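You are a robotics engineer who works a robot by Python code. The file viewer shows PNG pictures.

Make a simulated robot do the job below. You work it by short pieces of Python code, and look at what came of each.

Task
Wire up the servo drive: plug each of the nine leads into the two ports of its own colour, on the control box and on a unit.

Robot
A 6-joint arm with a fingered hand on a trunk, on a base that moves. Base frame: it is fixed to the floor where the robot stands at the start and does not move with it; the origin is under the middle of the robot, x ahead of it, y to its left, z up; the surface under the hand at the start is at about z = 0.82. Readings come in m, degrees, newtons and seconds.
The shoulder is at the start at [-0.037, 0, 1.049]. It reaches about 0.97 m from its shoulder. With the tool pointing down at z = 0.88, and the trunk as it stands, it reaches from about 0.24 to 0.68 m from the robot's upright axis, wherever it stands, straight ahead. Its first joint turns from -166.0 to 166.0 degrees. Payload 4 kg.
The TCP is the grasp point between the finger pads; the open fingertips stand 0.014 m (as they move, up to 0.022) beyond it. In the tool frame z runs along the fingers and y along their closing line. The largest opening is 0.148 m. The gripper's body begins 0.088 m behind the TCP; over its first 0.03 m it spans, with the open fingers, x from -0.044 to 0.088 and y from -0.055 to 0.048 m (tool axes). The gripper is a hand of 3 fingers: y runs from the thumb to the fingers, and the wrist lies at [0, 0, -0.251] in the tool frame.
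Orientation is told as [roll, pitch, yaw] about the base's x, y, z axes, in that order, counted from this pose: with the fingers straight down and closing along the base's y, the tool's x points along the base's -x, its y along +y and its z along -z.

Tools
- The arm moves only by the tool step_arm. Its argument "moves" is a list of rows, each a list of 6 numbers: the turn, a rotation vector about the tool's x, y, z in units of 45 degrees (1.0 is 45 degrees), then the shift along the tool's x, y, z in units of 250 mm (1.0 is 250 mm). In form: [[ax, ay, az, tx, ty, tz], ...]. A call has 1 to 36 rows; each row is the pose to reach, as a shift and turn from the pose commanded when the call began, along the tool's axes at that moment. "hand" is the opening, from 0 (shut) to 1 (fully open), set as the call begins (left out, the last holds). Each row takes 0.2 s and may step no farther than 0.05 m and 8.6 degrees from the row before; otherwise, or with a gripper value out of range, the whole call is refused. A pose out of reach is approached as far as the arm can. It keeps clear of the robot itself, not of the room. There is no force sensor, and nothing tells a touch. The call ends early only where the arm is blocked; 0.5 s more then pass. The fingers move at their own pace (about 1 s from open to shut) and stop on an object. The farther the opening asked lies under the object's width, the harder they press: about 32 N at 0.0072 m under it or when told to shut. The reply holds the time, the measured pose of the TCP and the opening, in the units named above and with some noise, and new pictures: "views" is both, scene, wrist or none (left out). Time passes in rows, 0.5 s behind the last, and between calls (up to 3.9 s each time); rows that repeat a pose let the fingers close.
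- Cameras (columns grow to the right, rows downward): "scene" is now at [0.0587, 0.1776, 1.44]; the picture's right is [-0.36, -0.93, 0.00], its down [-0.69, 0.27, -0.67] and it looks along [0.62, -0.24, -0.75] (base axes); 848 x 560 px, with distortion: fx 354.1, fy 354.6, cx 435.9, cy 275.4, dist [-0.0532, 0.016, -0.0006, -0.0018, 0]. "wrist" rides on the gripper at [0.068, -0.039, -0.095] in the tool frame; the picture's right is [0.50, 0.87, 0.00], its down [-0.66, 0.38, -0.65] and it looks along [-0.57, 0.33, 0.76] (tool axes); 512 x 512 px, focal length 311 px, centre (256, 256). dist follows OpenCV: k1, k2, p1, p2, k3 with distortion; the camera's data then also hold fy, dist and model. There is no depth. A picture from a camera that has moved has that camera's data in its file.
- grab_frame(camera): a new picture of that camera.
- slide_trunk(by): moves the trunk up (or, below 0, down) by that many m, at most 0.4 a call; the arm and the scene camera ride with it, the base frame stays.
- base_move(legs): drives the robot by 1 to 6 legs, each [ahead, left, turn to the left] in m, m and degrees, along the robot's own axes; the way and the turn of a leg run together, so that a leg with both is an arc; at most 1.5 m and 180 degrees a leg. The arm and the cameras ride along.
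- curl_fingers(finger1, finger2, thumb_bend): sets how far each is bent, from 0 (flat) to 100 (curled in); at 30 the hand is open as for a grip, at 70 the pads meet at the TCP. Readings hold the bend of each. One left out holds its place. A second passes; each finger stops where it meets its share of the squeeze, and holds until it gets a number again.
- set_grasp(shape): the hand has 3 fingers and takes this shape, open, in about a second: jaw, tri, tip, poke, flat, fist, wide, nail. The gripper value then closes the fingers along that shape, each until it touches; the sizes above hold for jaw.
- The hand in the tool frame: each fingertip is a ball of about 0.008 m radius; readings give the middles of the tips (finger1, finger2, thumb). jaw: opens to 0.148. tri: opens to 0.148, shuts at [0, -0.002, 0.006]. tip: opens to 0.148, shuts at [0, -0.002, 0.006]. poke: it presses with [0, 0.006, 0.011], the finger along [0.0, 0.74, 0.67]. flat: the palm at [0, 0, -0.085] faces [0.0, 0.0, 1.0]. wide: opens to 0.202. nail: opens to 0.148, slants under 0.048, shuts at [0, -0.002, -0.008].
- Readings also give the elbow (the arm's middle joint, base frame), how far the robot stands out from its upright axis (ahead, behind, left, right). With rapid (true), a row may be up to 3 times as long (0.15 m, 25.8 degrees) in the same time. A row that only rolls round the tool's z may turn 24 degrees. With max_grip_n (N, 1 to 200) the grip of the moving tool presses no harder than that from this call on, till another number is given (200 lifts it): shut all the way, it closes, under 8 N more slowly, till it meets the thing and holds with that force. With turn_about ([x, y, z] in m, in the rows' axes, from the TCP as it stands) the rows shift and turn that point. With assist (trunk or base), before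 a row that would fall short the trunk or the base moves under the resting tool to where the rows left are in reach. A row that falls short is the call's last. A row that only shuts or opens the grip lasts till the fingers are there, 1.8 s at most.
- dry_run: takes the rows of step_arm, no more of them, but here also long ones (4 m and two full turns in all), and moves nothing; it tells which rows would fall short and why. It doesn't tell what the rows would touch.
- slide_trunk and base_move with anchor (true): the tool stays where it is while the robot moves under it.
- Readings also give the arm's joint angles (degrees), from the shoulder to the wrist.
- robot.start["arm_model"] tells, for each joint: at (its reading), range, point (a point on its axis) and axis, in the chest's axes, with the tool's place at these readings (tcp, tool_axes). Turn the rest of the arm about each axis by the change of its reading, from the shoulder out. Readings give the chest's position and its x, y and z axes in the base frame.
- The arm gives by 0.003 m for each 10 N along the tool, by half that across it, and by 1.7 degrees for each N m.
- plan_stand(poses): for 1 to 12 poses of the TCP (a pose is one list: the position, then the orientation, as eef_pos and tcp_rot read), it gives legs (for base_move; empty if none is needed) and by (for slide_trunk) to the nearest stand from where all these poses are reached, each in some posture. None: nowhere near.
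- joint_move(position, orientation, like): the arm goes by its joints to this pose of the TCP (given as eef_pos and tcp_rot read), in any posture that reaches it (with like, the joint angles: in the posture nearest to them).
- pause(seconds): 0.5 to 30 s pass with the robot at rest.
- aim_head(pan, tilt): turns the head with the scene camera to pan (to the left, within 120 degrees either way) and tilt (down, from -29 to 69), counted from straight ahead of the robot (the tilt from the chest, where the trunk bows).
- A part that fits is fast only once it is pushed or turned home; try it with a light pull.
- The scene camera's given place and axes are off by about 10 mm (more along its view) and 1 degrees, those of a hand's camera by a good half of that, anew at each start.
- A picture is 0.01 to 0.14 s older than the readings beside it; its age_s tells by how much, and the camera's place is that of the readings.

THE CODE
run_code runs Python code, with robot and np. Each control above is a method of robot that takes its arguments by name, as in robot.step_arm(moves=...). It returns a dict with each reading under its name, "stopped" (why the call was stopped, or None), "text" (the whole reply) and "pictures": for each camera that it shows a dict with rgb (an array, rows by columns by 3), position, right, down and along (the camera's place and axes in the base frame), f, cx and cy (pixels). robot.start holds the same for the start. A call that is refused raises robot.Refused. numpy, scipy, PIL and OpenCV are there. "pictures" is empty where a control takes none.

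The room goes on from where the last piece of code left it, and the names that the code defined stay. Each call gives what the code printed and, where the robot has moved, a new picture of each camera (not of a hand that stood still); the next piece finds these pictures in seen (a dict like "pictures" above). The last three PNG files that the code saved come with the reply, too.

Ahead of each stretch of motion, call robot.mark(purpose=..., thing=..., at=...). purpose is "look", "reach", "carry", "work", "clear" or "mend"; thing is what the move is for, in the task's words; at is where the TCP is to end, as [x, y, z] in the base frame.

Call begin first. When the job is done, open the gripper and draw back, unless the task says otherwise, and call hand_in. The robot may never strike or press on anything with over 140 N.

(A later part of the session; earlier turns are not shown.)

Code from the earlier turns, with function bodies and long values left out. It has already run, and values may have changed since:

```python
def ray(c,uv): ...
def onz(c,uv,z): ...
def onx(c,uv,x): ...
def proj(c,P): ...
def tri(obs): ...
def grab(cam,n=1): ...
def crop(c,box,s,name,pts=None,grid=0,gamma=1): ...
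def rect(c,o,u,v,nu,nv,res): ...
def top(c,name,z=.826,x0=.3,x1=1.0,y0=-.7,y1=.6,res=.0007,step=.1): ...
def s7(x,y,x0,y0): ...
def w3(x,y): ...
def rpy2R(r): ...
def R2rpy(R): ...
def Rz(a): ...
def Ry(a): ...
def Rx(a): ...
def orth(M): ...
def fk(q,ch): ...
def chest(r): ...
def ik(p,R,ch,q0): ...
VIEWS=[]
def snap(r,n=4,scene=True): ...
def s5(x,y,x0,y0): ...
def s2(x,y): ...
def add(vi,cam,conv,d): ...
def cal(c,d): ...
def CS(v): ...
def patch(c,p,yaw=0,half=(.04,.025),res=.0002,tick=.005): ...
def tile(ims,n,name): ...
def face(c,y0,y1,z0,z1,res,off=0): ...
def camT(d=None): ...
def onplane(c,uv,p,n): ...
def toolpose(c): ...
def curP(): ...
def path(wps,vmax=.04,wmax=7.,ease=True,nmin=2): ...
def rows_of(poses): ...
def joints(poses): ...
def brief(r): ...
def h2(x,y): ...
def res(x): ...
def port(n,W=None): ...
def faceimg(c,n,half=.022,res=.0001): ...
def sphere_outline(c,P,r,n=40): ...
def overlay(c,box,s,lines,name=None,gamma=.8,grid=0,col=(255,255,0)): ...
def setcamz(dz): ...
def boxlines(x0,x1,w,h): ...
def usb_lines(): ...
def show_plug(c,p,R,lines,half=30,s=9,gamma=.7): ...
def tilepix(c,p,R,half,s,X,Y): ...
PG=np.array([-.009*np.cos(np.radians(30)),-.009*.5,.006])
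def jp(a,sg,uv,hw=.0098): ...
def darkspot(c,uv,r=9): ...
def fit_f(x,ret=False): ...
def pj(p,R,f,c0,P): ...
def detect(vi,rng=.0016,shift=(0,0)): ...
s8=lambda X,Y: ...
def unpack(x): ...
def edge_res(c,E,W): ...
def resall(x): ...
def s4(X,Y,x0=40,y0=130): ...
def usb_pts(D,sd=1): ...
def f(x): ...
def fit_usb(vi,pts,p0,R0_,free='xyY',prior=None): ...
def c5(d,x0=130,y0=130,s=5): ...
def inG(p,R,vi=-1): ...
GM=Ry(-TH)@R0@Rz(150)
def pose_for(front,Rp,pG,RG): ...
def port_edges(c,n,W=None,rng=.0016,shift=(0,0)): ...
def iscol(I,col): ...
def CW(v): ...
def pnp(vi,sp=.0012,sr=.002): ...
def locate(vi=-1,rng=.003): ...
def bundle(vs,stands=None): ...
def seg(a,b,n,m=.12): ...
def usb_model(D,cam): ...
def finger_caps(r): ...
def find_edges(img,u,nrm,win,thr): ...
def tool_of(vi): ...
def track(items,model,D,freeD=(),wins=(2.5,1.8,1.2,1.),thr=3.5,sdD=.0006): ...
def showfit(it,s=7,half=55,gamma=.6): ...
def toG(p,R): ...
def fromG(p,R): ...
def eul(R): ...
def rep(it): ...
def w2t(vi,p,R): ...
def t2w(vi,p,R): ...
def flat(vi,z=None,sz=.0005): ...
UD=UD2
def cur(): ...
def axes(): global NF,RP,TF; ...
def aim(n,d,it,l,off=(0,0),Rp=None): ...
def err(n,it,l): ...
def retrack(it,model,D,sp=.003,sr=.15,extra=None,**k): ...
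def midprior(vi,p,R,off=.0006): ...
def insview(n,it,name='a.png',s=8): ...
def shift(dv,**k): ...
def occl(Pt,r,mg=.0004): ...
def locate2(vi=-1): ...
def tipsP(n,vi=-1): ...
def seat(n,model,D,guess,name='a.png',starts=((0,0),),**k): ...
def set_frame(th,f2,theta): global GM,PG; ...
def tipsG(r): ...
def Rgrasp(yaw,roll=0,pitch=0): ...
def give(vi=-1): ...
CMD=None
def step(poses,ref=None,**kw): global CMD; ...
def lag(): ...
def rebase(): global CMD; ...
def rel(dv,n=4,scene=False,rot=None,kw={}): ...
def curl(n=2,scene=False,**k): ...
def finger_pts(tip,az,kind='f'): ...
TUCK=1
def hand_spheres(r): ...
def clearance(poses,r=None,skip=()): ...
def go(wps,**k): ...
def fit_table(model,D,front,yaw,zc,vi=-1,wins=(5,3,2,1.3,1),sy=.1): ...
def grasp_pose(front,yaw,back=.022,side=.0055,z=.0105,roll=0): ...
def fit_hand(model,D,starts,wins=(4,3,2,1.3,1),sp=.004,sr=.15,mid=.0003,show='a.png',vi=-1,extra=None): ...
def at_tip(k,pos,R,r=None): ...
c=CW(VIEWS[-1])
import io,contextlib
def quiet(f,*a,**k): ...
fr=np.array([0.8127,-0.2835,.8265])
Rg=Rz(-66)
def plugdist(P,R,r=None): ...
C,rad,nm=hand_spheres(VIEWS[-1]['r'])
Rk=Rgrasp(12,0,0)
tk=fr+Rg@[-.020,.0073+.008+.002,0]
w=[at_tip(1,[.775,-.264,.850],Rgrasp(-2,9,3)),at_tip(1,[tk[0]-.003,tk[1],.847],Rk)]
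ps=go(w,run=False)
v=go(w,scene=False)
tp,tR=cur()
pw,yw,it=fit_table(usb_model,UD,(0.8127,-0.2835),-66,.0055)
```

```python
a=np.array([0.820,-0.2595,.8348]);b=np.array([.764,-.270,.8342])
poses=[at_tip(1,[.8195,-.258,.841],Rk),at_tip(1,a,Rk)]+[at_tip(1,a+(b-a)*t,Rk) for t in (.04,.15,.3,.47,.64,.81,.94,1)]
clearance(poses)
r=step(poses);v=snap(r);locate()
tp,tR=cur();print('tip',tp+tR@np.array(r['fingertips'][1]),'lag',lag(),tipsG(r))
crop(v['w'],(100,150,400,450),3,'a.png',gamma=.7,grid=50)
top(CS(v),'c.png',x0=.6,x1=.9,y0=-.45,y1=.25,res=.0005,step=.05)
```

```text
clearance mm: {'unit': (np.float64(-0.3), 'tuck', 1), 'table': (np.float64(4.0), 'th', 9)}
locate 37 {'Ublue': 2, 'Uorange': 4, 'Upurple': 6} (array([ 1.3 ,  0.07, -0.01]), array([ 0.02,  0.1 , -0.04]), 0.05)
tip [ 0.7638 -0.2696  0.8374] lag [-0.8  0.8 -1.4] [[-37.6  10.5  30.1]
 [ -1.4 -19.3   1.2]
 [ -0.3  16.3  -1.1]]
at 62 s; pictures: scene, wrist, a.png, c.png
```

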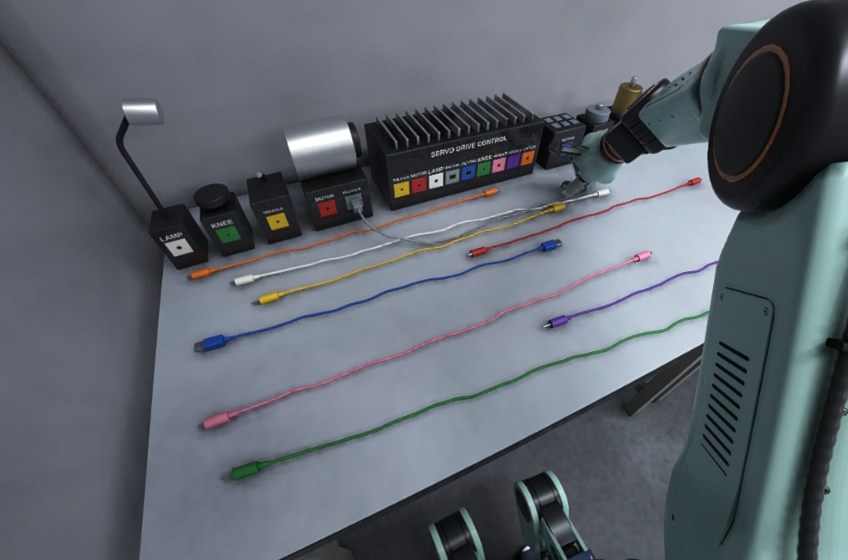

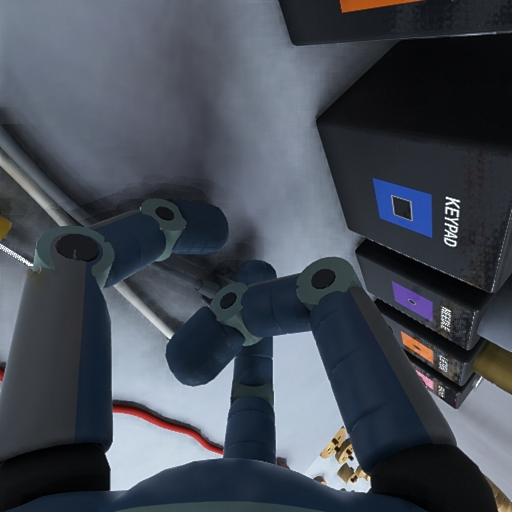

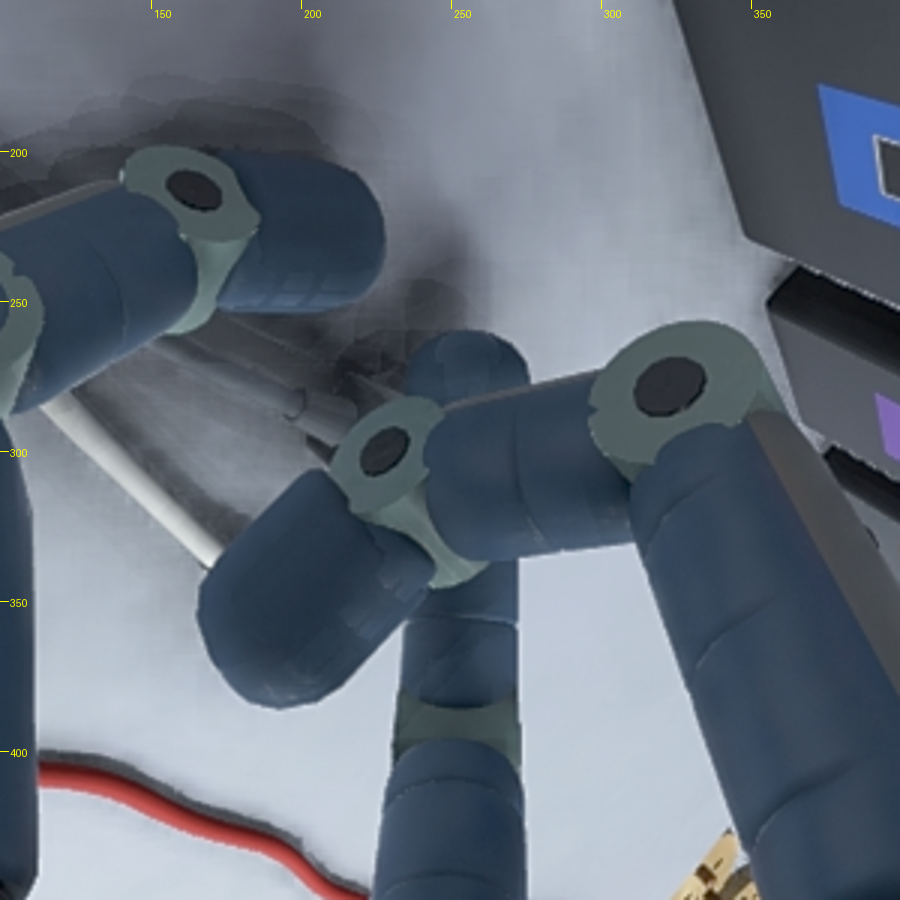

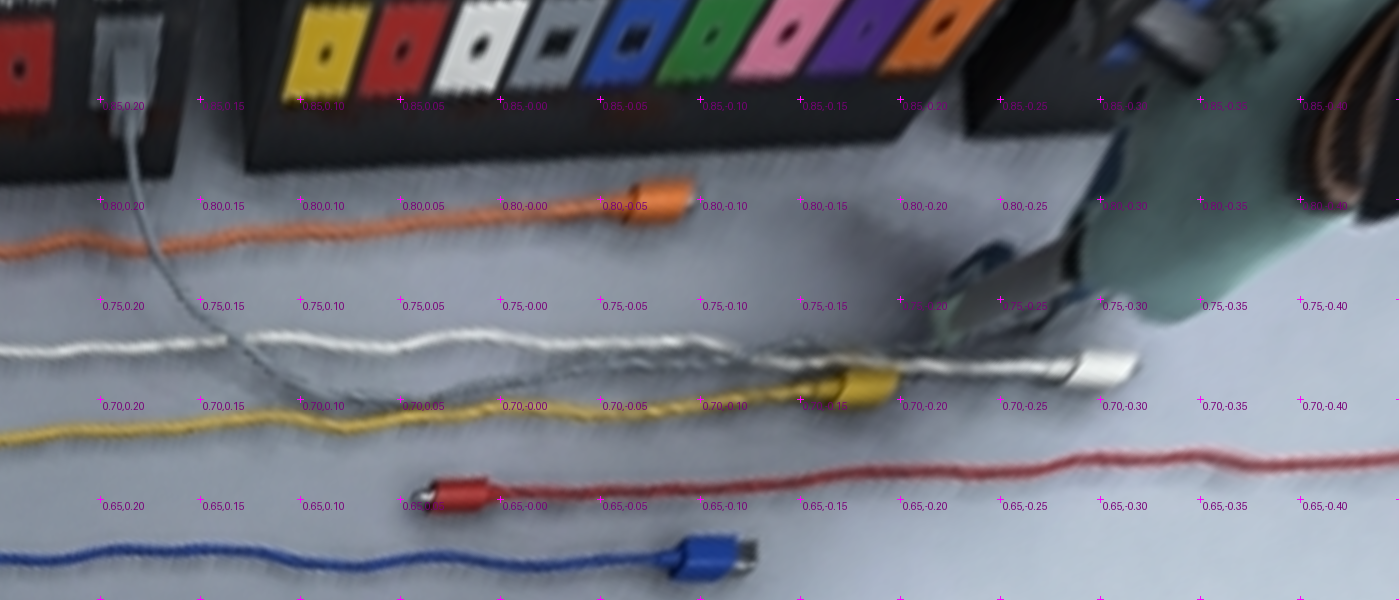

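```python
for i,v in enumerate(VIEWS):
    r=v['r']
    if 'fingertips' in r:
        tp,tR=tool_of(i);T=np.array(r['fingertips']);W_=tp+T@tR.T
        print(i,r['clock'],r.get('shape'),r.get('bend'),'G',tipsG(r)[1:].tolist(),'gap',round(np.linalg.norm(T[1]-T[2])*1000-16,1),'h',((W_[1:,2]-.821)*1000).round(1),eul(tR@GM.T))
c=CW(VIEWS[-1]);print(onz(c,[[197,283],[218,290],[150,262]],.8265))
```

```text
0 0.0 jaw [30.0, 30.0, 30.0] G [[-37.1, -70.1, -11.1], [-12.5, 67.5, -35.6]] gap 125.9 h [339.  339.6] [ 17.4  34.8 162.2]
1 2.0 jaw [30.0, 30.0, 30.0] G [[-37.1, -70.1, -11.1], [-12.5, 67.5, -35.6]] gap 125.9 h [339.7 340.4] [ 17.5  34.7 161.8]
2 4.5 jaw [30.0, 30.0, 30.0] G [[-37.1, -70.1, -11.1], [-12.5, 67.5, -35.6]] gap 125.9 h [180.2 180.8] [ 17.4  34.8 161.9]
3 7.4 jaw [58.0, 58.0, 58.0] G [[-8.1, -27.2, -3.6], [1.2, 23.3, -12.2]] gap 36.1 h [55.3 55.9] [10.7  2.2 99.9]
4 8.7 fingers [92.0, 57.0, 40.0] G [[-9.9, -28.7, -3.9], [0.3, 25.9, -12.1]] gap 40.1 h [55.  56.6] [10.6  2.2 99.9]
5 11.3 fingers [100.0, 63.0, 63.0] G [[-3.2, -18.7, -1.3], [0.4, 11.4, 1.4]] gap 14.4 h [12.5 20.8] [ 10.8   0.6 103.1]
6 12.6 fingers [100.0, 63.0, 55.0] G [[-3.2, -18.7, -1.3], [-3.8, 23.3, -3.7]] gap 26.0 h [12.6 18.1] [ 10.8   0.6 103.1]
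7 13.6 jaw [71.0, 71.0, 46.0] G [[1.5, -6.6, 4.2], [-5.0, 48.4, -27.7]] gap 47.9 h [35.4 14.4] [ 10.8   0.6 103.1]
8 16.0 fingers [94.0, 60.0, 36.0] G [[-6.3, -23.9, -2.4], [3.8, 13.5, -6.7]] gap 22.9 h [25.7 28.4] [ 10.8   0.6 103.1]
9 17.5 fingers [100.0, 60.0, 35.0] G [[-6.3, -23.9, -2.4], [3.8, 13.5, -6.7]] gap 22.9 h [ 8.6 11.1] [ 10.4   0.3 103.9]
10 18.5 fingers [100.0, 61.0, 35.0] G [[-5.2, -22.9, -1.8], [3.7, 12.7, -7.0]] gap 21.1 h [ 8.6 10. ] [ 10.4   0.3 104. ]
11 19.6 fingers [100.0, 68.0, 36.0] G [[0.6, -12.1, 0.4], [3.6, 13.1, -5.8]] gap 10.1 h [12.2 10.7] [ 10.5   0.3 104. ]
12 23.5 fingers [100.0, 70.0, 35.0] G [[2.4, -9.4, 0.7], [3.4, 15.4, -8.8]] gap 10.6 h [49.2 46.1] [14.  -1.5  4.4]
13 25.3 fingers [100.0, 70.0, 35.0] G [[2.4, -9.4, 0.7], [3.4, 15.4, -8.8]] gap 10.6 h [47.2 50.2] [27.3  1.4  2.1]
14 26.4 fingers [100.0, 70.0, 35.0] G [[2.4, -9.4, 0.7], [3.4, 15.4, -8.8]] gap 10.6 h [46.7 49.7] [27.3  1.3  2.1]
15 27.6 fingers [100.0, 70.0, 35.0] G [[1.0, -9.3, 0.7], [2.6, 16.5, -9.2]] gap 11.6 h [47.2 50. ] [27.2  1.3  2.1]
16 28.8 fingers [100.0, 73.0, 35.0] G [[5.1, -6.9, 7.0], [2.6, 16.5, -9.2]] gap 12.5 h [54.4 50.7] [27.3  1.3  1.9]
17 29.6 fingers [100.0, 73.0, 35.0] G [[5.1, -6.9, 7.0], [2.6, 16.5, -9.2]] gap 12.5 h [54.7 51. ] [27.1  1.2  1.9]
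18 30.5 fingers [100.0, 63.0, 35.0] G [[-3.4, -20.3, 0.4], [3.5, 16.3, -9.6]] gap 22.5 h [41.5 49.2] [27.3  1.3  2. ]
19 31.7 fingers [100.0, 63.0, 35.0] G [[-3.6, -20.3, -2.1], [3.8, 17.1, -9.3]] gap 22.8 h [33.4 44. ] [27.2  1.2  2. ]
20 33.0 fingers [100.0, 69.0, 65.0] G [[2.8, -10.4, -0.2], [1.3, 9.0, 4.1]] gap 3.9 h [39.7 52.4] [27.2  1.2  2. ]
21 34.1 fingers [100.0, 68.0, 65.0] G [[3.6, -11.8, 0.6], [0.5, 7.8, 4.7]] gap 4.2 h [39.9 52.6] [27.3  1.3  2. ]
22 35.2 fingers [100.0, 62.0, 57.0] G [[-3.7, -21.6, -2.1], [-1.9, 20.9, -3.9]] gap 26.5 h [30.7 48.6] [27.3  1.2  2. ]
23 37.1 fingers [100.0, 62.0, 58.0] G [[-3.7, -21.6, -2.1], [-2.0, 20.4, -5.7]] gap 26.1 h [42.8 39.3] [0.  0.5 2.3]
24 38.3 fingers [100.0, 66.0, 68.0] G [[3.8, -17.9, 4.0], [3.8, 6.7, -0.0]] gap 8.9 h [48.1 44.1] [0.2 0.4 2.6]
25 39.5 fingers [100.0, 65.0, 69.0] G [[2.2, -19.9, 2.9], [3.0, 5.4, 0.6]] gap 9.4 h [47.5 45.2] [0.  0.6 2.3]
26 40.3 fingers [100.0, 65.0, 68.0] G [[0.8, -19.5, 1.6], [3.0, 5.4, 0.6]] gap 9.0 h [46. 45.] [0.  0.6 2.3]
27 41.0 fingers [100.0, 65.0, 69.0] G [[1.3, -18.7, 3.1], [3.0, 5.4, 0.6]] gap 8.3 h [46.  43.6] [0.1 0.4 2.5]
28 41.6 fingers [100.0, 65.0, 69.0] G [[2.0, -18.8, 3.3], [3.0, 5.4, 0.6]] gap 8.4 h [46.7 44.2] [0.1 0.2 2.5]
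29 42.8 fingers [100.0, 61.0, 60.0] G [[-6.1, -22.8, -2.7], [0.0, 16.8, -2.9]] gap 24.1 h [41.1 40.8] [0.  0.1 2.4]
30 46.8 fingers [100.0, 61.0, 60.0] G [[-4.7, -22.4, -2.5], [0.0, 16.8, -2.9]] gap 23.5 h [52.8 52.3] [ -0.1   0.2 -77.8]
31 48.9 fingers [100.0, 61.0, 60.0] G [[-4.9, -22.9, -2.2], [0.0, 16.8, -2.9]] gap 24.0 h [9.  9.6] [  1.9  -0.  -76.9]
32 51.2 fingers [100.0, 73.0, 85.0] G [[0.6, -4.4, 5.7], [0.2, -8.4, 21.2]] gap -0.1 h [15.9 31.1] [  1.9  -0.2 -77. ]
33 52.2 fingers [100.0, 64.0, 62.0] G [[-2.7, -18.5, -0.6], [0.2, 13.3, 0.5]] gap 16.0 h [ 9.4 11.6] [  1.9  -0.2 -77. ]
34 55.2 fingers [100.0, 63.0, 61.0] G [[-3.9, -18.4, -0.6], [-0.3, 16.3, -1.1]] gap 18.9 h [23.7 33.2] [ 16.1  -5.9 -14. ]
35 57.7 fingers [100.0, 63.0, 61.0] G [[-3.7, -20.5, -1.6], [-0.3, 16.3, -1.1]] gap 20.9 h [17.3 28.3] [ 16.2  -6.  -13.8]
36 59.4 fingers [100.0, 63.0, 61.0] G [[-3.8, -19.8, -1.7], [-0.3, 16.3, -1.1]] gap 20.2 h [24.3 24.8] [-0.2 -0.1 12. ]
37 61.7 fingers [100.0, 64.0, 61.0] G [[-1.4, -19.3, 1.2], [-0.3, 16.3, -1.1]] gap 19.6 h [16.4 14.1] [-0.   0.2 12. ]
[[ 0.7405 -0.2586  0.8265]
 [ 0.7458 -0.2716  0.8265]
 [ 0.7324 -0.2331  0.8265]]
at 62 s; pictures: none, as the robot has not moved
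```

```python
fr=np.array([.7557,-.296]);P,R=curP()
Pg,Rg_=grasp_pose(fr,-68,back=.015,side=.016,z=.042)
robot.mark(purpose='mend',thing='grey lead, free plug (pick it up again)',at=list(np.round(Pg-Rg_@PG-[0,0,.03],3)))
w=[(P+[.003,0,.018],Rgrasp(6,2,0)),(Pg+[-.002,0,.004],Rgrasp(-45,4,0)),(Pg,Rgrasp(-68,3,0))]
rebase();v=go(w,scene=True,wmax=8)
pw,yw,it=fit_table(usb_model,UD,fr,-68,.0055)
showfit(it,s=6,half=75).save('a.png')
```

```text
clearance mm: {'table': (np.float64(10.6), 'th', 0)}
13 rows; q min [ 21.  19.  56. -33.  27.  -7.] max [ 35.  34.  86.  42.  65. 127.] end [ 21.  34.  56. -33.  65. 127.] err 0.0
locate 38 {} (array([0., 0., 0.]), array([0., 0., 0.]), None)
miss mm [ 0.7 -0.7  0.3] deg [ 0.  -0.1 -0.1] lag [ 0.7 -0.7  0.3] tips [[-2.8, -19.7, 0.7], [-0.3, 16.3, -1.1]]
on table [ 0.7548 -0.2949  0.8265] [  0.   -0.  -63.7] n 29 med 0.28
at 65 s; pictures: scene, wrist, a.png
```

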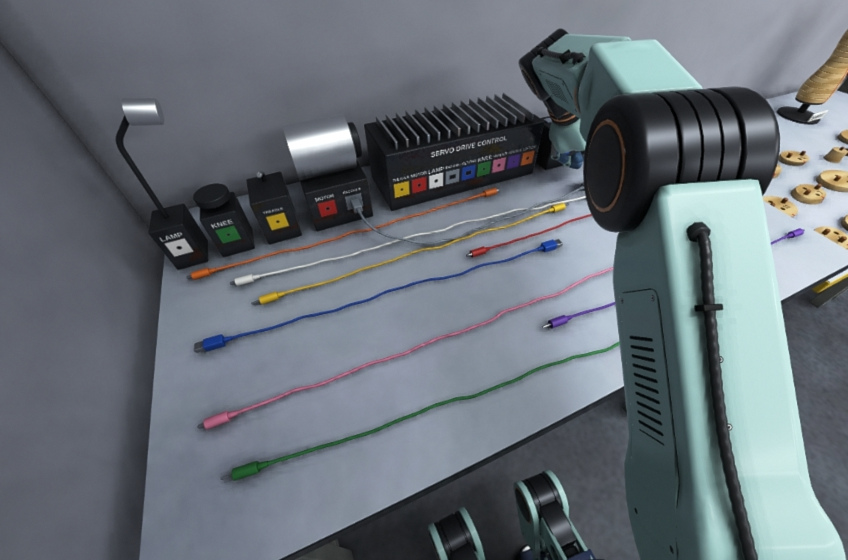

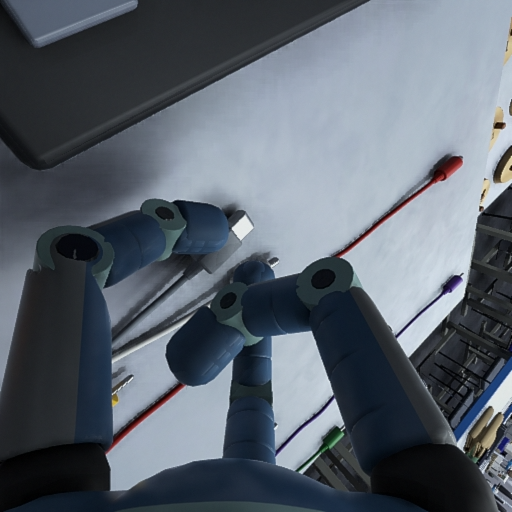

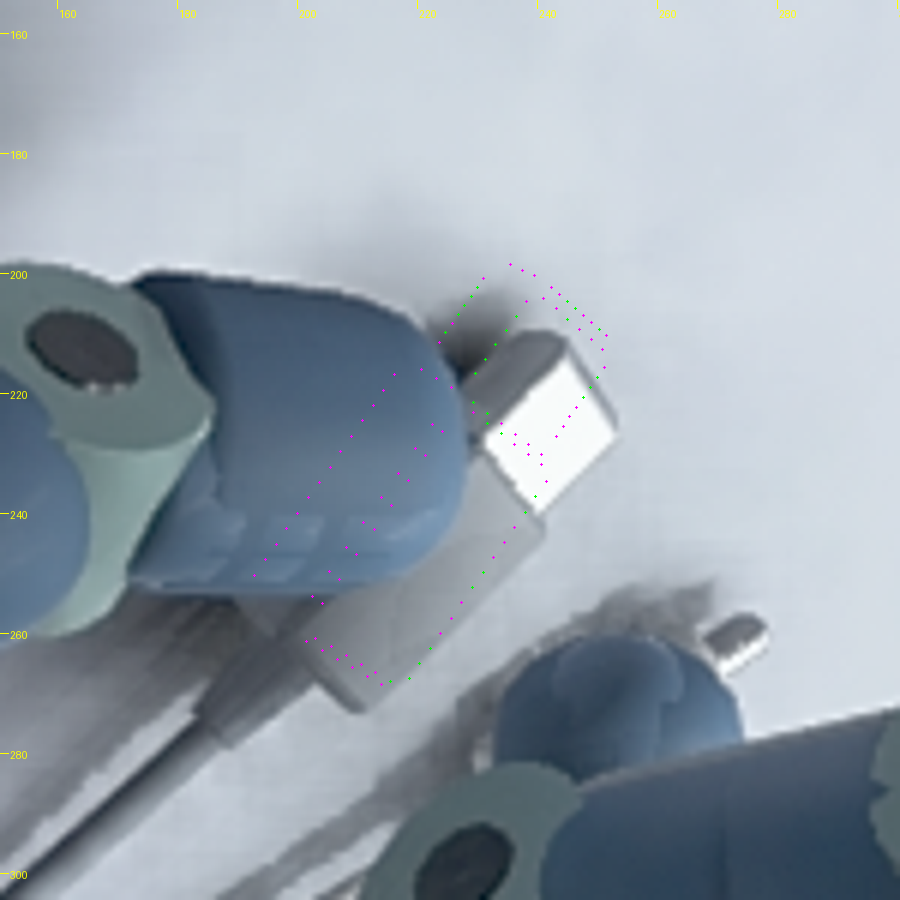

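```python
c=CW(VIEWS[-1])
print(onz(c,[[245,210],[253.5,226.5],[240,240],[231,227]],.821+.0093));print(onz(c,[[241,242],[211,273],[201,263]],.832))
print('white pin',onz(c,[[277,260],[270,264]],.8275))
def score(it): return (it['w']*np.exp(-it['e']**2/.5)).sum()
def fit_table_ms(model,D,front,yaw,zc,dxy=.003,dy=8,vi=-1,show='a.png'):
    B=[]
    for dx,dy_,da in [(0,0,0),(dxy,0,0),(-dxy,0,0),(0,dxy,0),(0,-dxy,0),(0,0,dy),(0,0,-dy)]:
        pw,yw,it=quiet(fit_table,model,D,(front[0]+dx,front[1]+dy_),yaw+da,zc,vi=vi);B.append((score(it),len(B),pw,yw,it))
    _,_,pw,yw,it=max(B,key=lambda b:b[0]);print('on table',pw.round(4),yw,'scores',[round(b[0]) for b in B],'sd',(it['sd'][:2]*1000).round(2),np.degrees(it['sd'][5]).round(1))
    if show: showfit(it,s=7,half=60).save(show)
    return pw,yw,it
pw,yw,it=fit_table_ms(usb_model,UD,(.7495,-.2945),-76,.0055)
```

```text
[[ 0.7596 -0.3043  0.8303]
 [ 0.747  -0.3058  0.8303]
 [ 0.7444 -0.2948  0.8303]
 [ 0.7552 -0.2927  0.8303]]
[[ 0.7441 -0.2943  0.832 ]
 [ 0.7379 -0.2705  0.832 ]
 [ 0.7475 -0.2681  0.832 ]]
white pin [[ 0.7115 -0.3154  0.8275]
 [ 0.7123 -0.3095  0.8275]]
on table [ 0.7496 -0.2933  0.8265] -75.6 scores [49, 49, 49, 49, 50, 49, 49] sd [0.08 0.14] 0.5
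at 65 s; pictures: a.png
```

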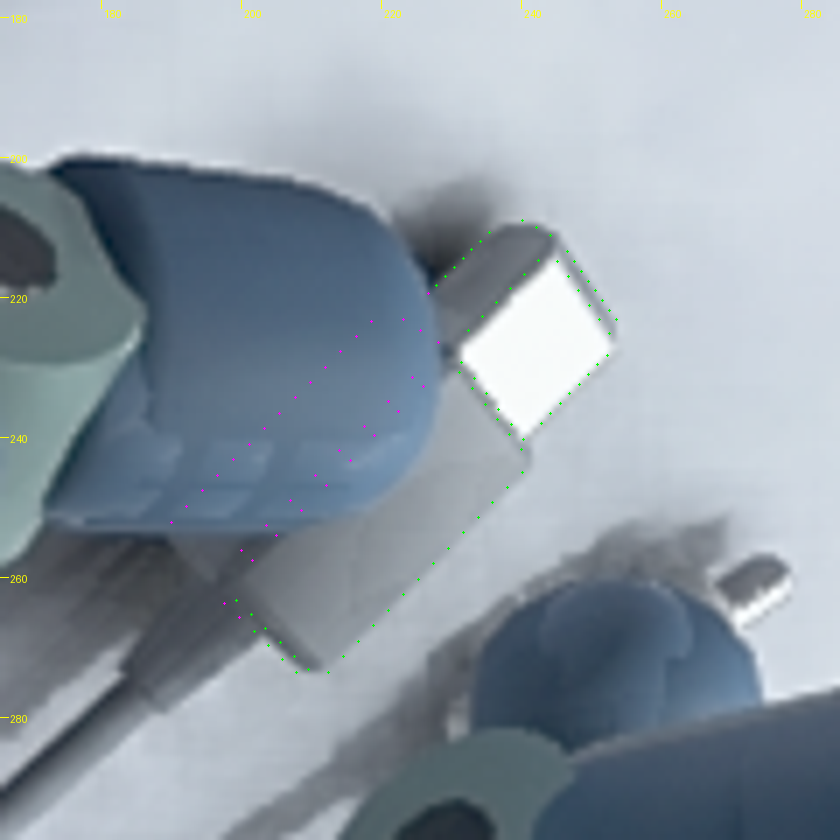

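```python
Pg,Rg_=grasp_pose(pw,yw,back=.021,side=.0018,z=.0088,roll=2)
P,R=curP()
v=go([(Pg+[0,0,.014],Rg_),(Pg,Rg_)],scene=False,vmax=.012,usecmd=False)
pw2,yw2,it=fit_table_ms(usb_model,UD,pw,yw,.0055,dxy=.0015,dy=4);rep(it)
tp,tR=cur();print((tp+np.array(v['r']['fingertips'])@tR.T)[:,2]-.821)
```

```text
clearance mm: {'unit': (np.float64(3.6), 'cam', 5), 'table': (np.float64(-0.9), 'th', 5)}
6 rows; q min [ 20.  34.  56. -35.  66. 127.] max [ 21.  36.  58. -33.  69. 136.] end [ 20.  36.  58. -35.  68. 136.] err 0.0
locate 39 {} (array([0., 0., 0.]), array([0., 0., 0.]), None)
miss mm [ 0.1  0.7 -0.1] deg [-0.1  0.1  0. ] lag [0.9 0.1 0.2] tips [[-2.8, -19.7, 0.7], [-1.2, 14.3, 0.9]]
on table [ 0.7493 -0.2935  0.8265] -74.9 scores [57, 57, 57, 57, 57, 57, 57] sd [0.07 0.14] 0.4
39 G [21.8 -2.6 -3.2] [-1.8  0.3  0.7] sd [0.1 0.1 0.1] [0.3 0.3 0.4] n 77 med 0.25 tips in plug [[-24.8, -17.0, 3.2], [-22.8, 17.0, 4.5]]
[0.039  0.0088 0.01  ]
at 67 s; pictures: scene, wrist, a.png
```

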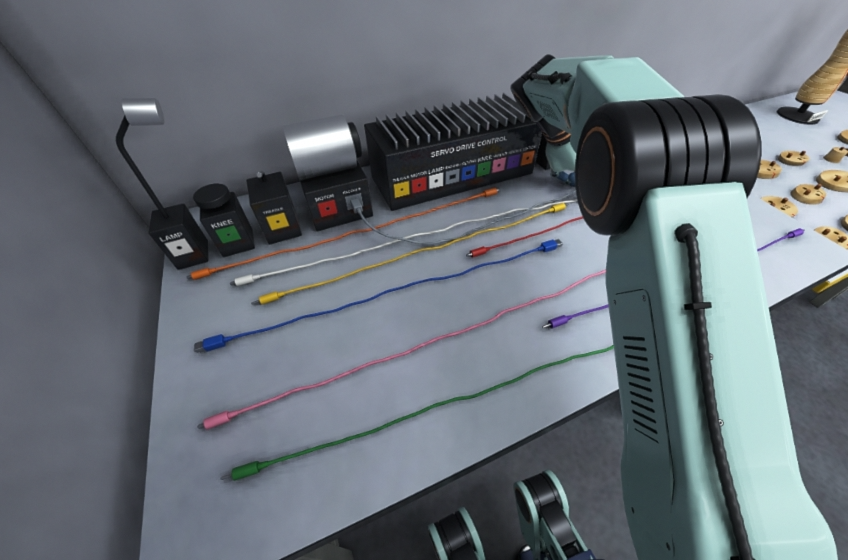

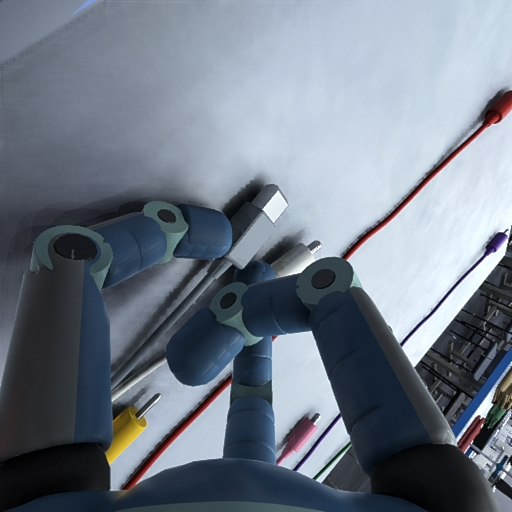

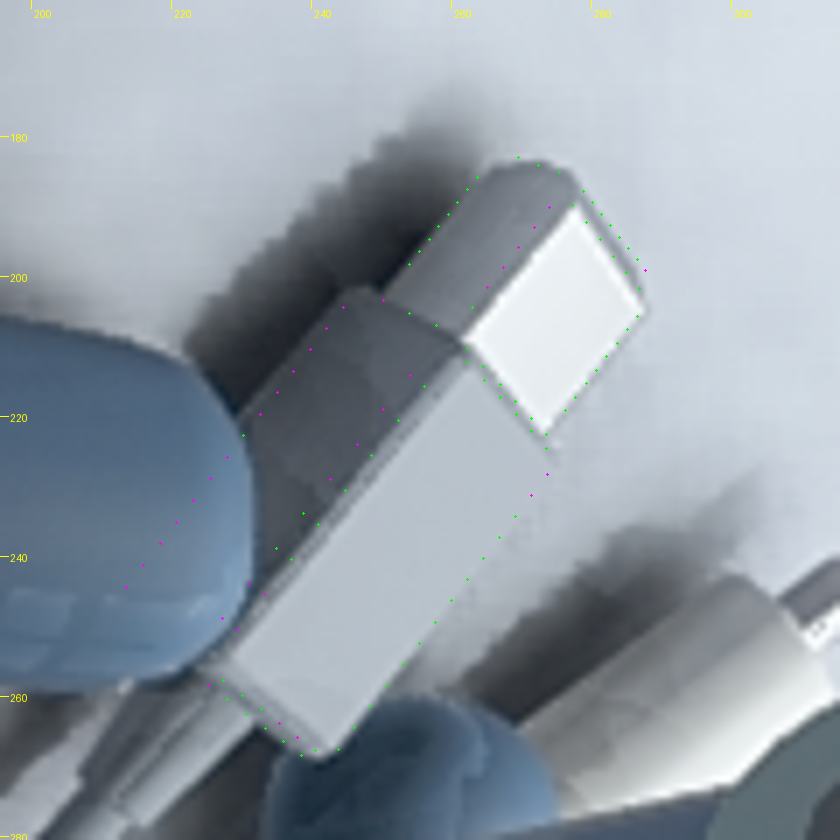

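```python
P,R=curP();Ry_=Rz(yw)
r=step([(P+Ry_[:,0]*.0015-[0,0,.0003],R),(P+Ry_[:,0]*.0025-[0,0,.0006],R)])
v=curl(finger2=70,thumb_bend=64,n=4)
it2=retrack(it,usb_model,UD,sp=.004,sr=.2,wins=(6,4,2.5,1.5,1))
showfit(it2,s=7,half=60).save('a.png')
tp,tR=cur();print((tp+np.array(v['r']['fingertips'])@tR.T)[:,2]-.821)
```

```text
locate 40 {} (array([0., 0., 0.]), array([0., 0., 0.]), None)
bend [100.0, 66.0, 62.0] tips [[3.1, -16.0, 0.8], [-1.3, 12.9, 3.2]] lag [-0.7 -0.   2.5]
40 G [22.4 -3.2 -4.5] [ 2.5 -6.1  7.7] sd [0.1 0.6 0.5] [1.1 1.3 1.3] n 46 med 0.22 tips in plug [[-20.1, -9.7, 7.9], [-20.3, 19.6, 9.0]]
[0.0407 0.0107 0.014 ]
at 70 s; pictures: scene, wrist, a.png
```

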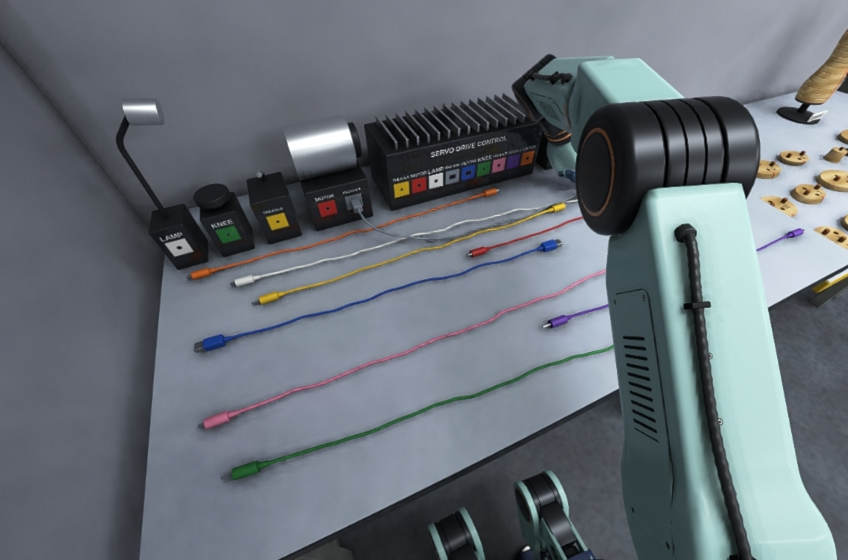

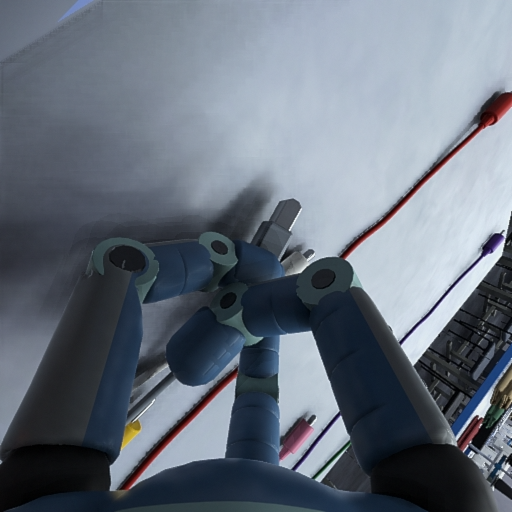

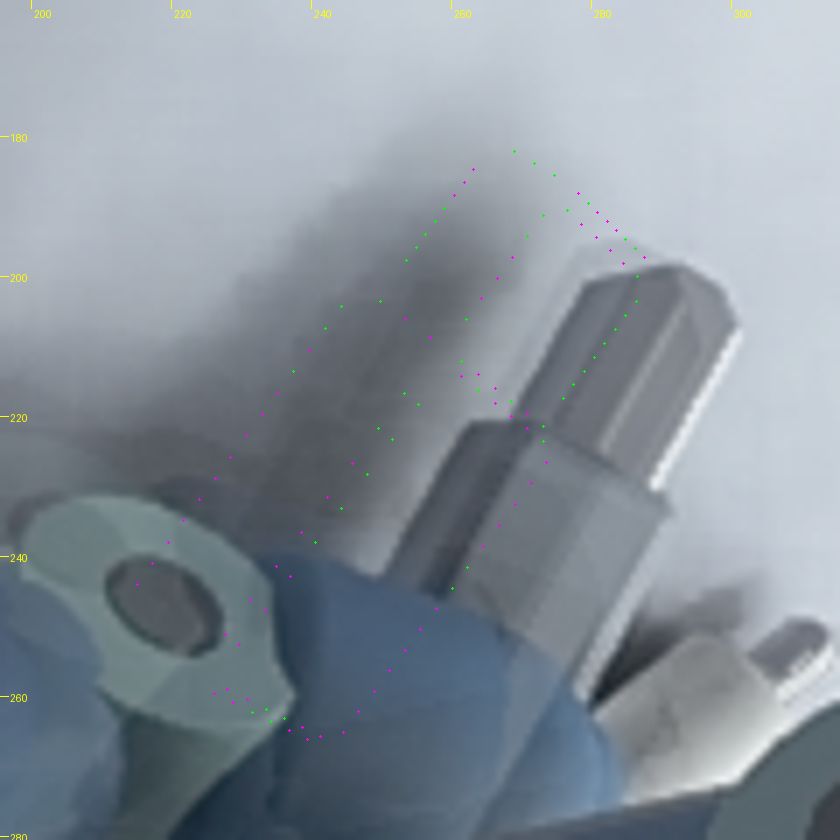

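```python
r=robot.grab_frame(camera='wrist');print(r['text'][:1200]);print(r.keys())
c=r['pictures']['wrist'];print({k:c[k] for k in c if k!='rgb'})
crop(c,(170,160,350,340),5.5,'a.png',gamma=.7,grid=20)
```

```text
taken
dict_keys(['stopped', 'text', 'taken', 'pictures'])
{'position': array([ 0.8245, -0.2473,  0.9256]), 'right': array([-0.3647, -0.7213,  0.5889]), 'down': array([-0.6558,  0.6479,  0.3875]), 'along': array([-0.661 , -0.2448, -0.7093]), 'f': 311.1, 'cx': 256.0, 'cy': 256.0, 'age_s': 0.014}
at 70 s; pictures: a.png
```

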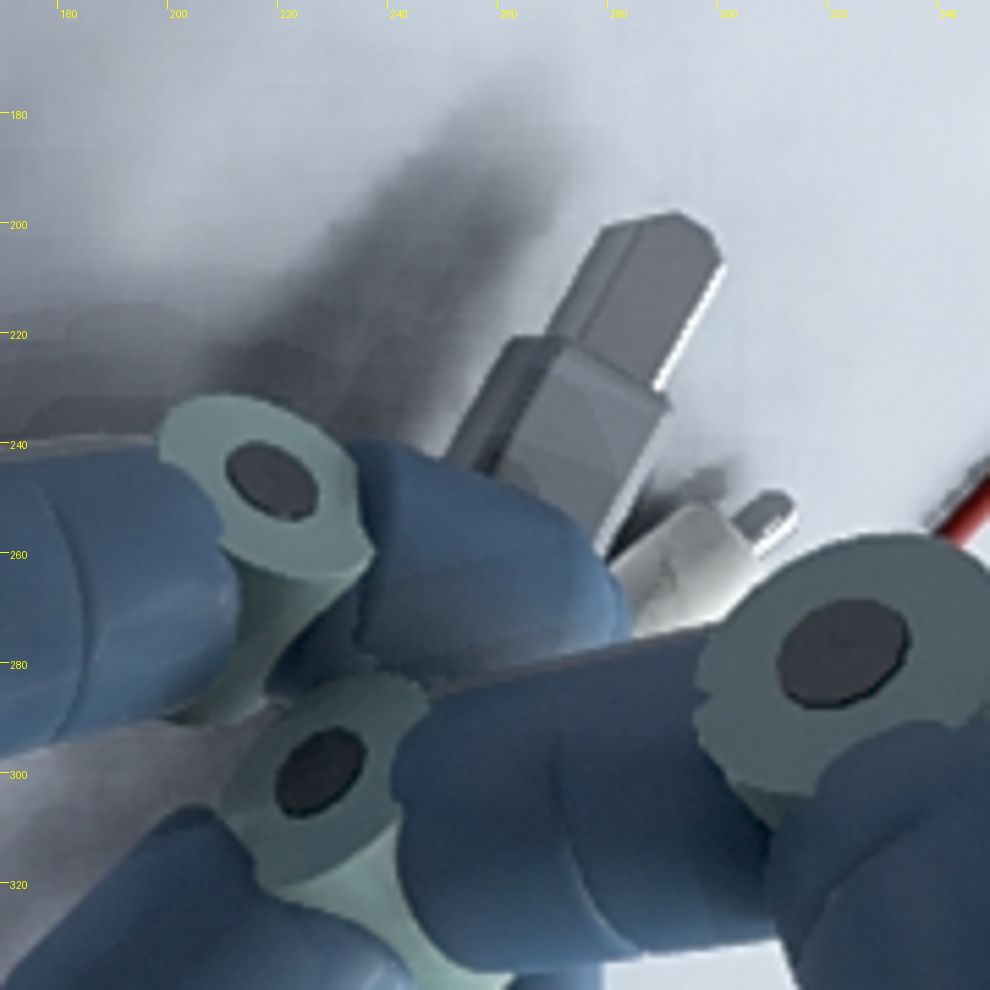

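```python
r=robot.pause(seconds=.5);v=snap(r,4,False);print(r['text'][:1500]);print(tipsG(r),lag())
crop(v['w'],(0,120,400,420),2.5,'a.png',gamma=.7,grid=20)
```

```text
clock: 70.0
eef_pos: [0.7454, -0.2797, 0.8364]
tcp_rot: [28.3, 26.2, 133.8]
finger_gap: 0.0284
shape: fingers
bend: [100.0, 62.0, 66.0]
fingertips: [[-0.0177, -0.0094, -0.0459], [-0.0147, 0.0156, 0.0086], [0.0004, -0.0045, -0.0067]]
joint angles: [20.0, 35.7, 0.0, 58.8, -35.1, 67.5, 135.7]
elbow: [0.446, -0.0052, 1.1017]
trunk travel left (down, up): [-0.04, 0.277]
robot x, y, heading: [0.1661, 0.079, -0.2]
stands out: [0.689, 0.313, 0.356, 0.373]
chest position: [0.1194, 0.0816, 0.891]
chest axes: [[0.9711, -0.0056, -0.2387], [0.0057, 1.0, -0.0002], [0.2387, -0.0012, 0.9711]]
head pan, tilt: [-21.4, 48.2]
[[-37.6  10.5  30.1]
 [  2.1 -22.9  -0.1]
 [  0.1   4.9   9.3]] [-1.6  0.7  2.1]
at 72 s; pictures: scene, wrist, a.png
```

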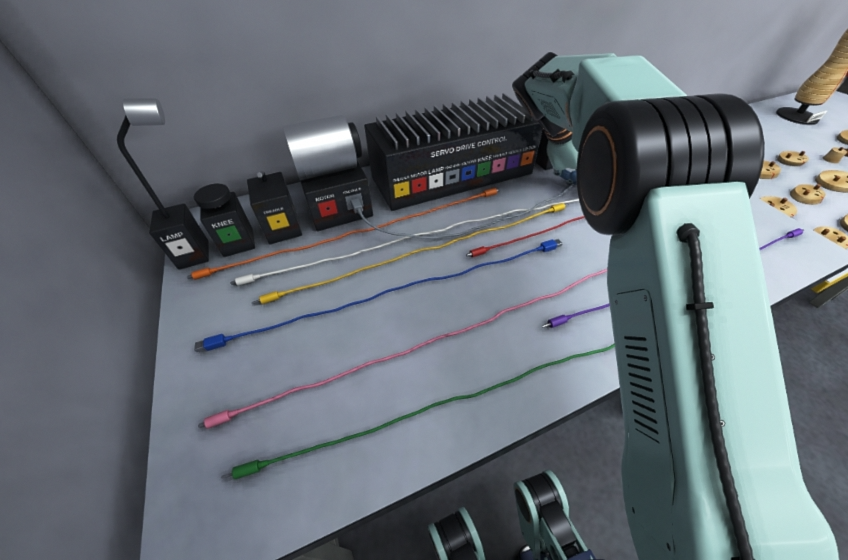

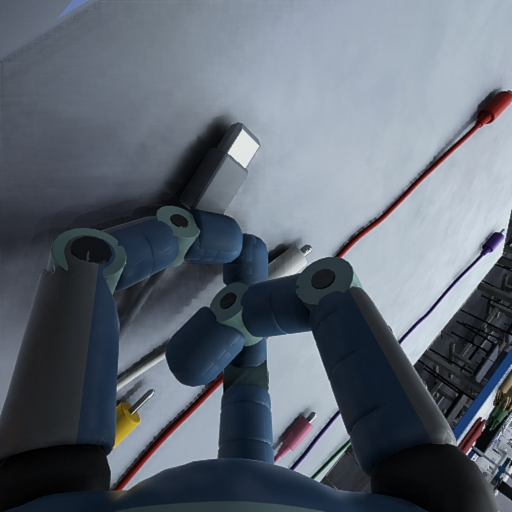

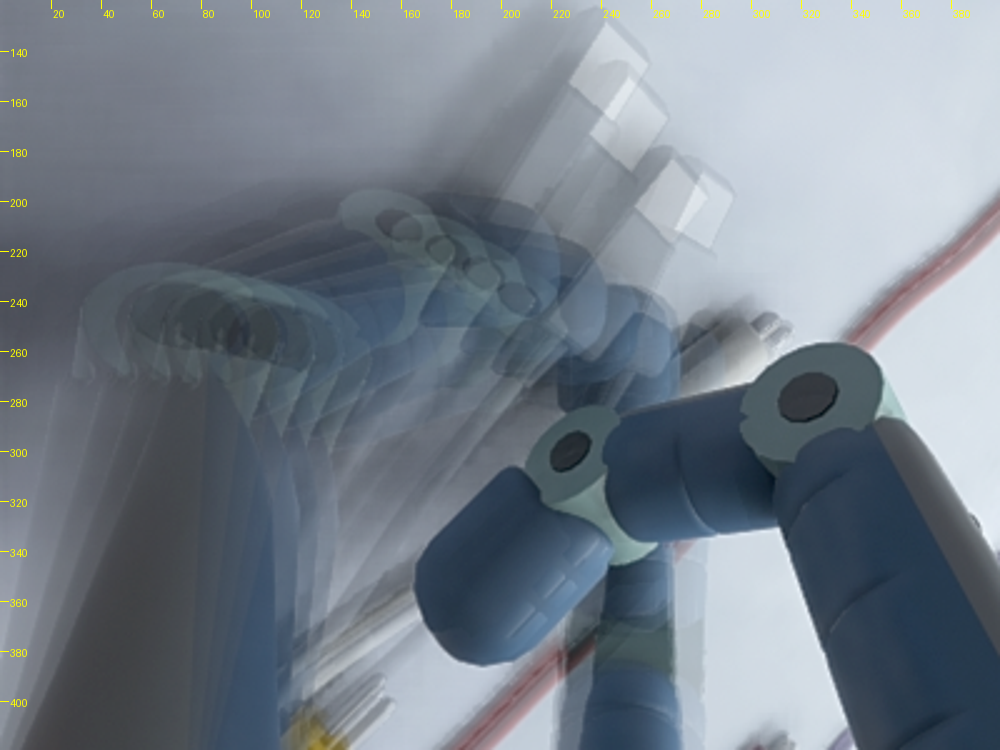

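```python
ims=[]
for i in range(4):
    c=robot.grab_frame(camera='wrist')['pictures']['wrist'];ims.append(crop(c,(0,80,360,380),1.6,None,gamma=.7));print(c['age_s'],c['position'])
tile(ims,2,'a.png')
```

```text
0.029 [ 0.8222 -0.2449  0.9289]
0.029 [ 0.8222 -0.2449  0.9289]
0.029 [ 0.8222 -0.2449  0.9289]
0.029 [ 0.8222 -0.2449  0.9289]
at 72 s; pictures: a.png
```

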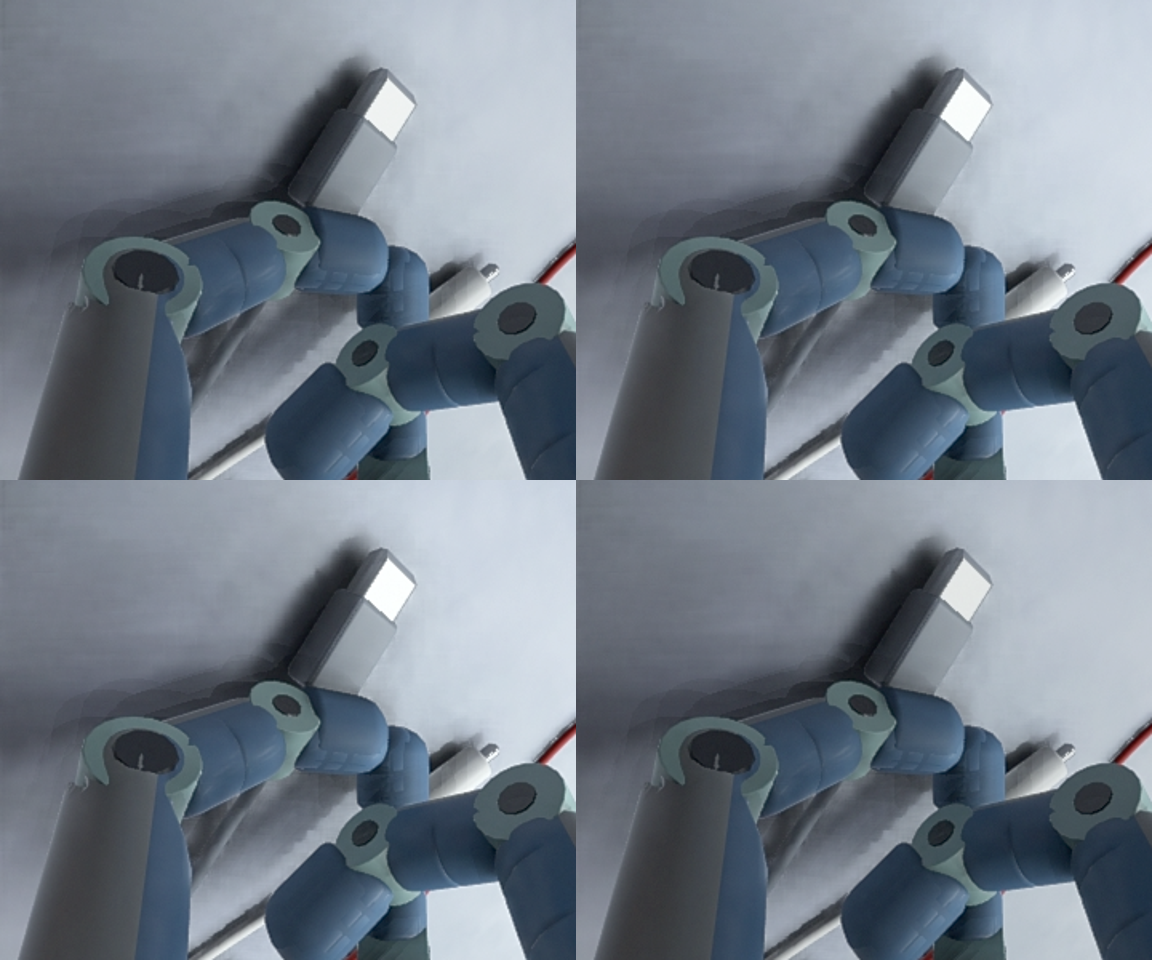

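```python
r=dict(VIEWS[-1]['r']);r['fingertips']=[r['fingertips'][0],[-0.0065,0.004,0.005],[0.0003,-0.012,-0.004]]
v=snap(r,4,True);c=CW(v)
print(onz(c,[[243,131],[259,145],[248,167],[229,151]],.821+.0093),lag())
a=onz(c,[[236,159],[251,138]],.8303);d=a[1]-a[0]
pw,yw,it=fit_table_ms(usb_model,UD,a[0][:2],np.degrees(np.arctan2(d[1],d[0])),.0055)
print('white',onz(c,[[308,249],[300,253],[280,268]],.8275))
# history of the first, steady pinch
for i in (8,9,10,11,12,13,15,16): print(i,VIEWS[i]['r']['fingertips'][1:])
```

```text
[[ 0.7829 -0.3018  0.8303]
 [ 0.7741 -0.3061  0.8303]
 [ 0.7693 -0.2974  0.8303]
 [ 0.7798 -0.2928  0.8303]] [-2.2  2.5  5.3]
on table [ 0.7752 -0.2933  0.8265] -68.3 scores [56, 28, 33, 56, 31, 50, 39] sd [0.07 0.1 ] 0.3
white [[ 0.7032 -0.312   0.8275]
 [ 0.7053 -0.3063  0.8275]
 [ 0.7074 -0.2913  0.8275]]
8 [[-0.0227, 0.0133, 0.0059], [0.0003, -0.0181, 0.0058]]
9 [[-0.0227, 0.0133, 0.0059], [0.0003, -0.0181, 0.0058]]
10 [[-0.0212, 0.013, 0.0058], [-0.0002, -0.0176, 0.0062]]
11 [[-0.0108, 0.0062, 0.0047], [0.0004, -0.0174, 0.0051]]
12 [[-0.008, 0.0045, 0.0049], [0.0, -0.0208, 0.0067]]
13 [[-0.008, 0.0045, 0.0049], [0.0, -0.0208, 0.0067]]
15 [[-0.009, 0.004, 0.004], [-0.0003, -0.0221, 0.0064]]
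16 [[-0.0021, 0.0058, 0.0008], [-0.0003, -0.0221, 0.0064]]
at 72 s; pictures: a.png
```

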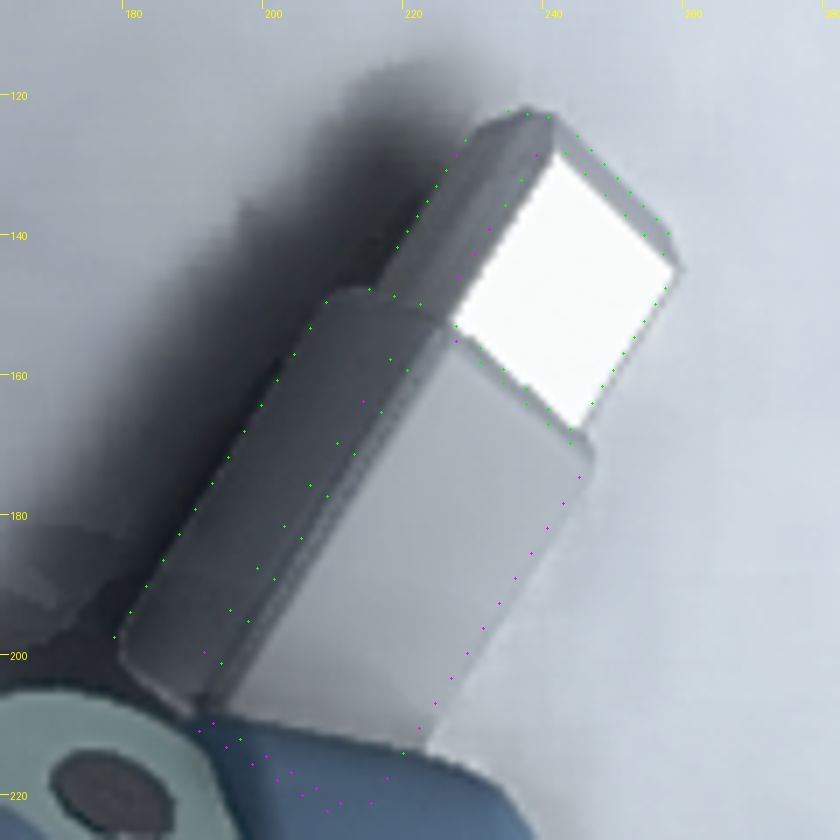

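```python
GREY=(pw.copy(),yw)
P,R=curP();tool0=CMD
set_frame([0,-.0147,.006],[-.0152,.0088,.0055],35);print(PG,GM)
def hand_spheres(r):
    T=r['fingertips'];own=T[2][2]<.002
    S=finger_pts(T[2],-90,'t' if own else 'f');nm=['th']*6
    S+=finger_pts(T[1],150) if TUCK==1 else finger_pts(T[0],30);nm+=['f']*6
    e=Rz(30 if TUCK==1 else 150)@[1,0,0];S+=[(e*.031+[0,0,-.040],.012),(e*.003+[0,0,-.034],.01),(e*-.02+[0,0,-.046],.009),(e*.035+[0,0,-.066],.011)];nm+=['tuck']*4
    S+=[(Rz(a)@[.036,0,-.102],.016) for a in(30,150,-90)]+[(np.array([0,0,z]),r_) for z,r_ in[(-.125,.044),(-.165,.042),(-.2,.045),(-.251,.062)]];nm+=['palm']*6+['wrist']
    S+=[(np.array([.071,-.041,-.104]),.021),(np.array([.06,-.035,-.135]),.014)];nm+=['cam']*2
    return np.array([s[0] for s in S]),np.array([s[1] for s in S]),nm
ROPEN=dict(fingertips=[[-0.0177,-0.0094,-0.0459],[-0.0227,0.0133,0.0059],[0,-0.0147,0.006]])
RHOLD=dict(fingertips=[[-0.0177,-0.0094,-0.0459],[-0.0113,0.0065,0.005],[0,-0.018,0.0065]])
C,rad,nm=hand_spheres(ROPEN);print([(n,*(np.round((c-PG)@GM.T*1000)).astype(int).tolist(),round(r_*1000)) for c,r_,n in zip(C,rad,nm)])
Pg,Rg_=grasp_pose(pw,yw,back=.020,side=0,z=.010);clearance([(Pg,Rg_)],ROPEN);print(tipsG(ROPEN),tipsG(RHOLD))
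```

```text
[-0.0076 -0.0029  0.0057] [[ 0.6822  0.4535  0.5735]
 [ 0.543  -0.8395  0.0179]
 [ 0.4896  0.2992 -0.819 ]]
[('th', 0, 14, 0, 8), ('th', -8, 21, 3, 10), ('th', -16, 29, 6, 10), ('th', -29, 34, 17, 10), ('th', -42, 40, 29, 12), ('th', -54, 36, 51, 11), ('f', -3, -22, -3, 8), ('f', -10, -30, 1, 10), ('f', -17, -38, 4, 10), ('f', -28, -42, 16, 10), ('f', -39, -46, 29, 12), ('f', -52, -40, 51, 11), ('tuck', 6, 2, 60, 12), ('tuck', -14, 1, 39, 10), ('tuck', -40, 0, 36, 9), ('tuck', -6, 2, 83, 11), ('palm', -26, 2, 114, 16), ('palm', -68, -32, 83, 16), ('palm', -72, 30, 82, 16), ('palm', -68, -1, 112, 44), ('palm', -91, -1, 144, 42), ('palm', -111, -2, 173, 45), ('wrist', -141, -3, 215, 62), ('cam', -27, 73, 117, 21), ('cam', -49, 61, 139, 14)]
clearance mm: {'unit': (np.float64(5.8), 'cam', 0), 'table': (np.float64(-0.7), 'f', 0)}
[[-39.4  -1.   35.4]
 [ -2.8 -21.8  -2.7]
 [  0.   14.    0. ]] [[-39.4  -1.   35.4]
 [  1.3 -10.    1.6]
 [ -1.2  16.8  -1.4]]
at 72 s; pictures: none, as the robot has not moved
```

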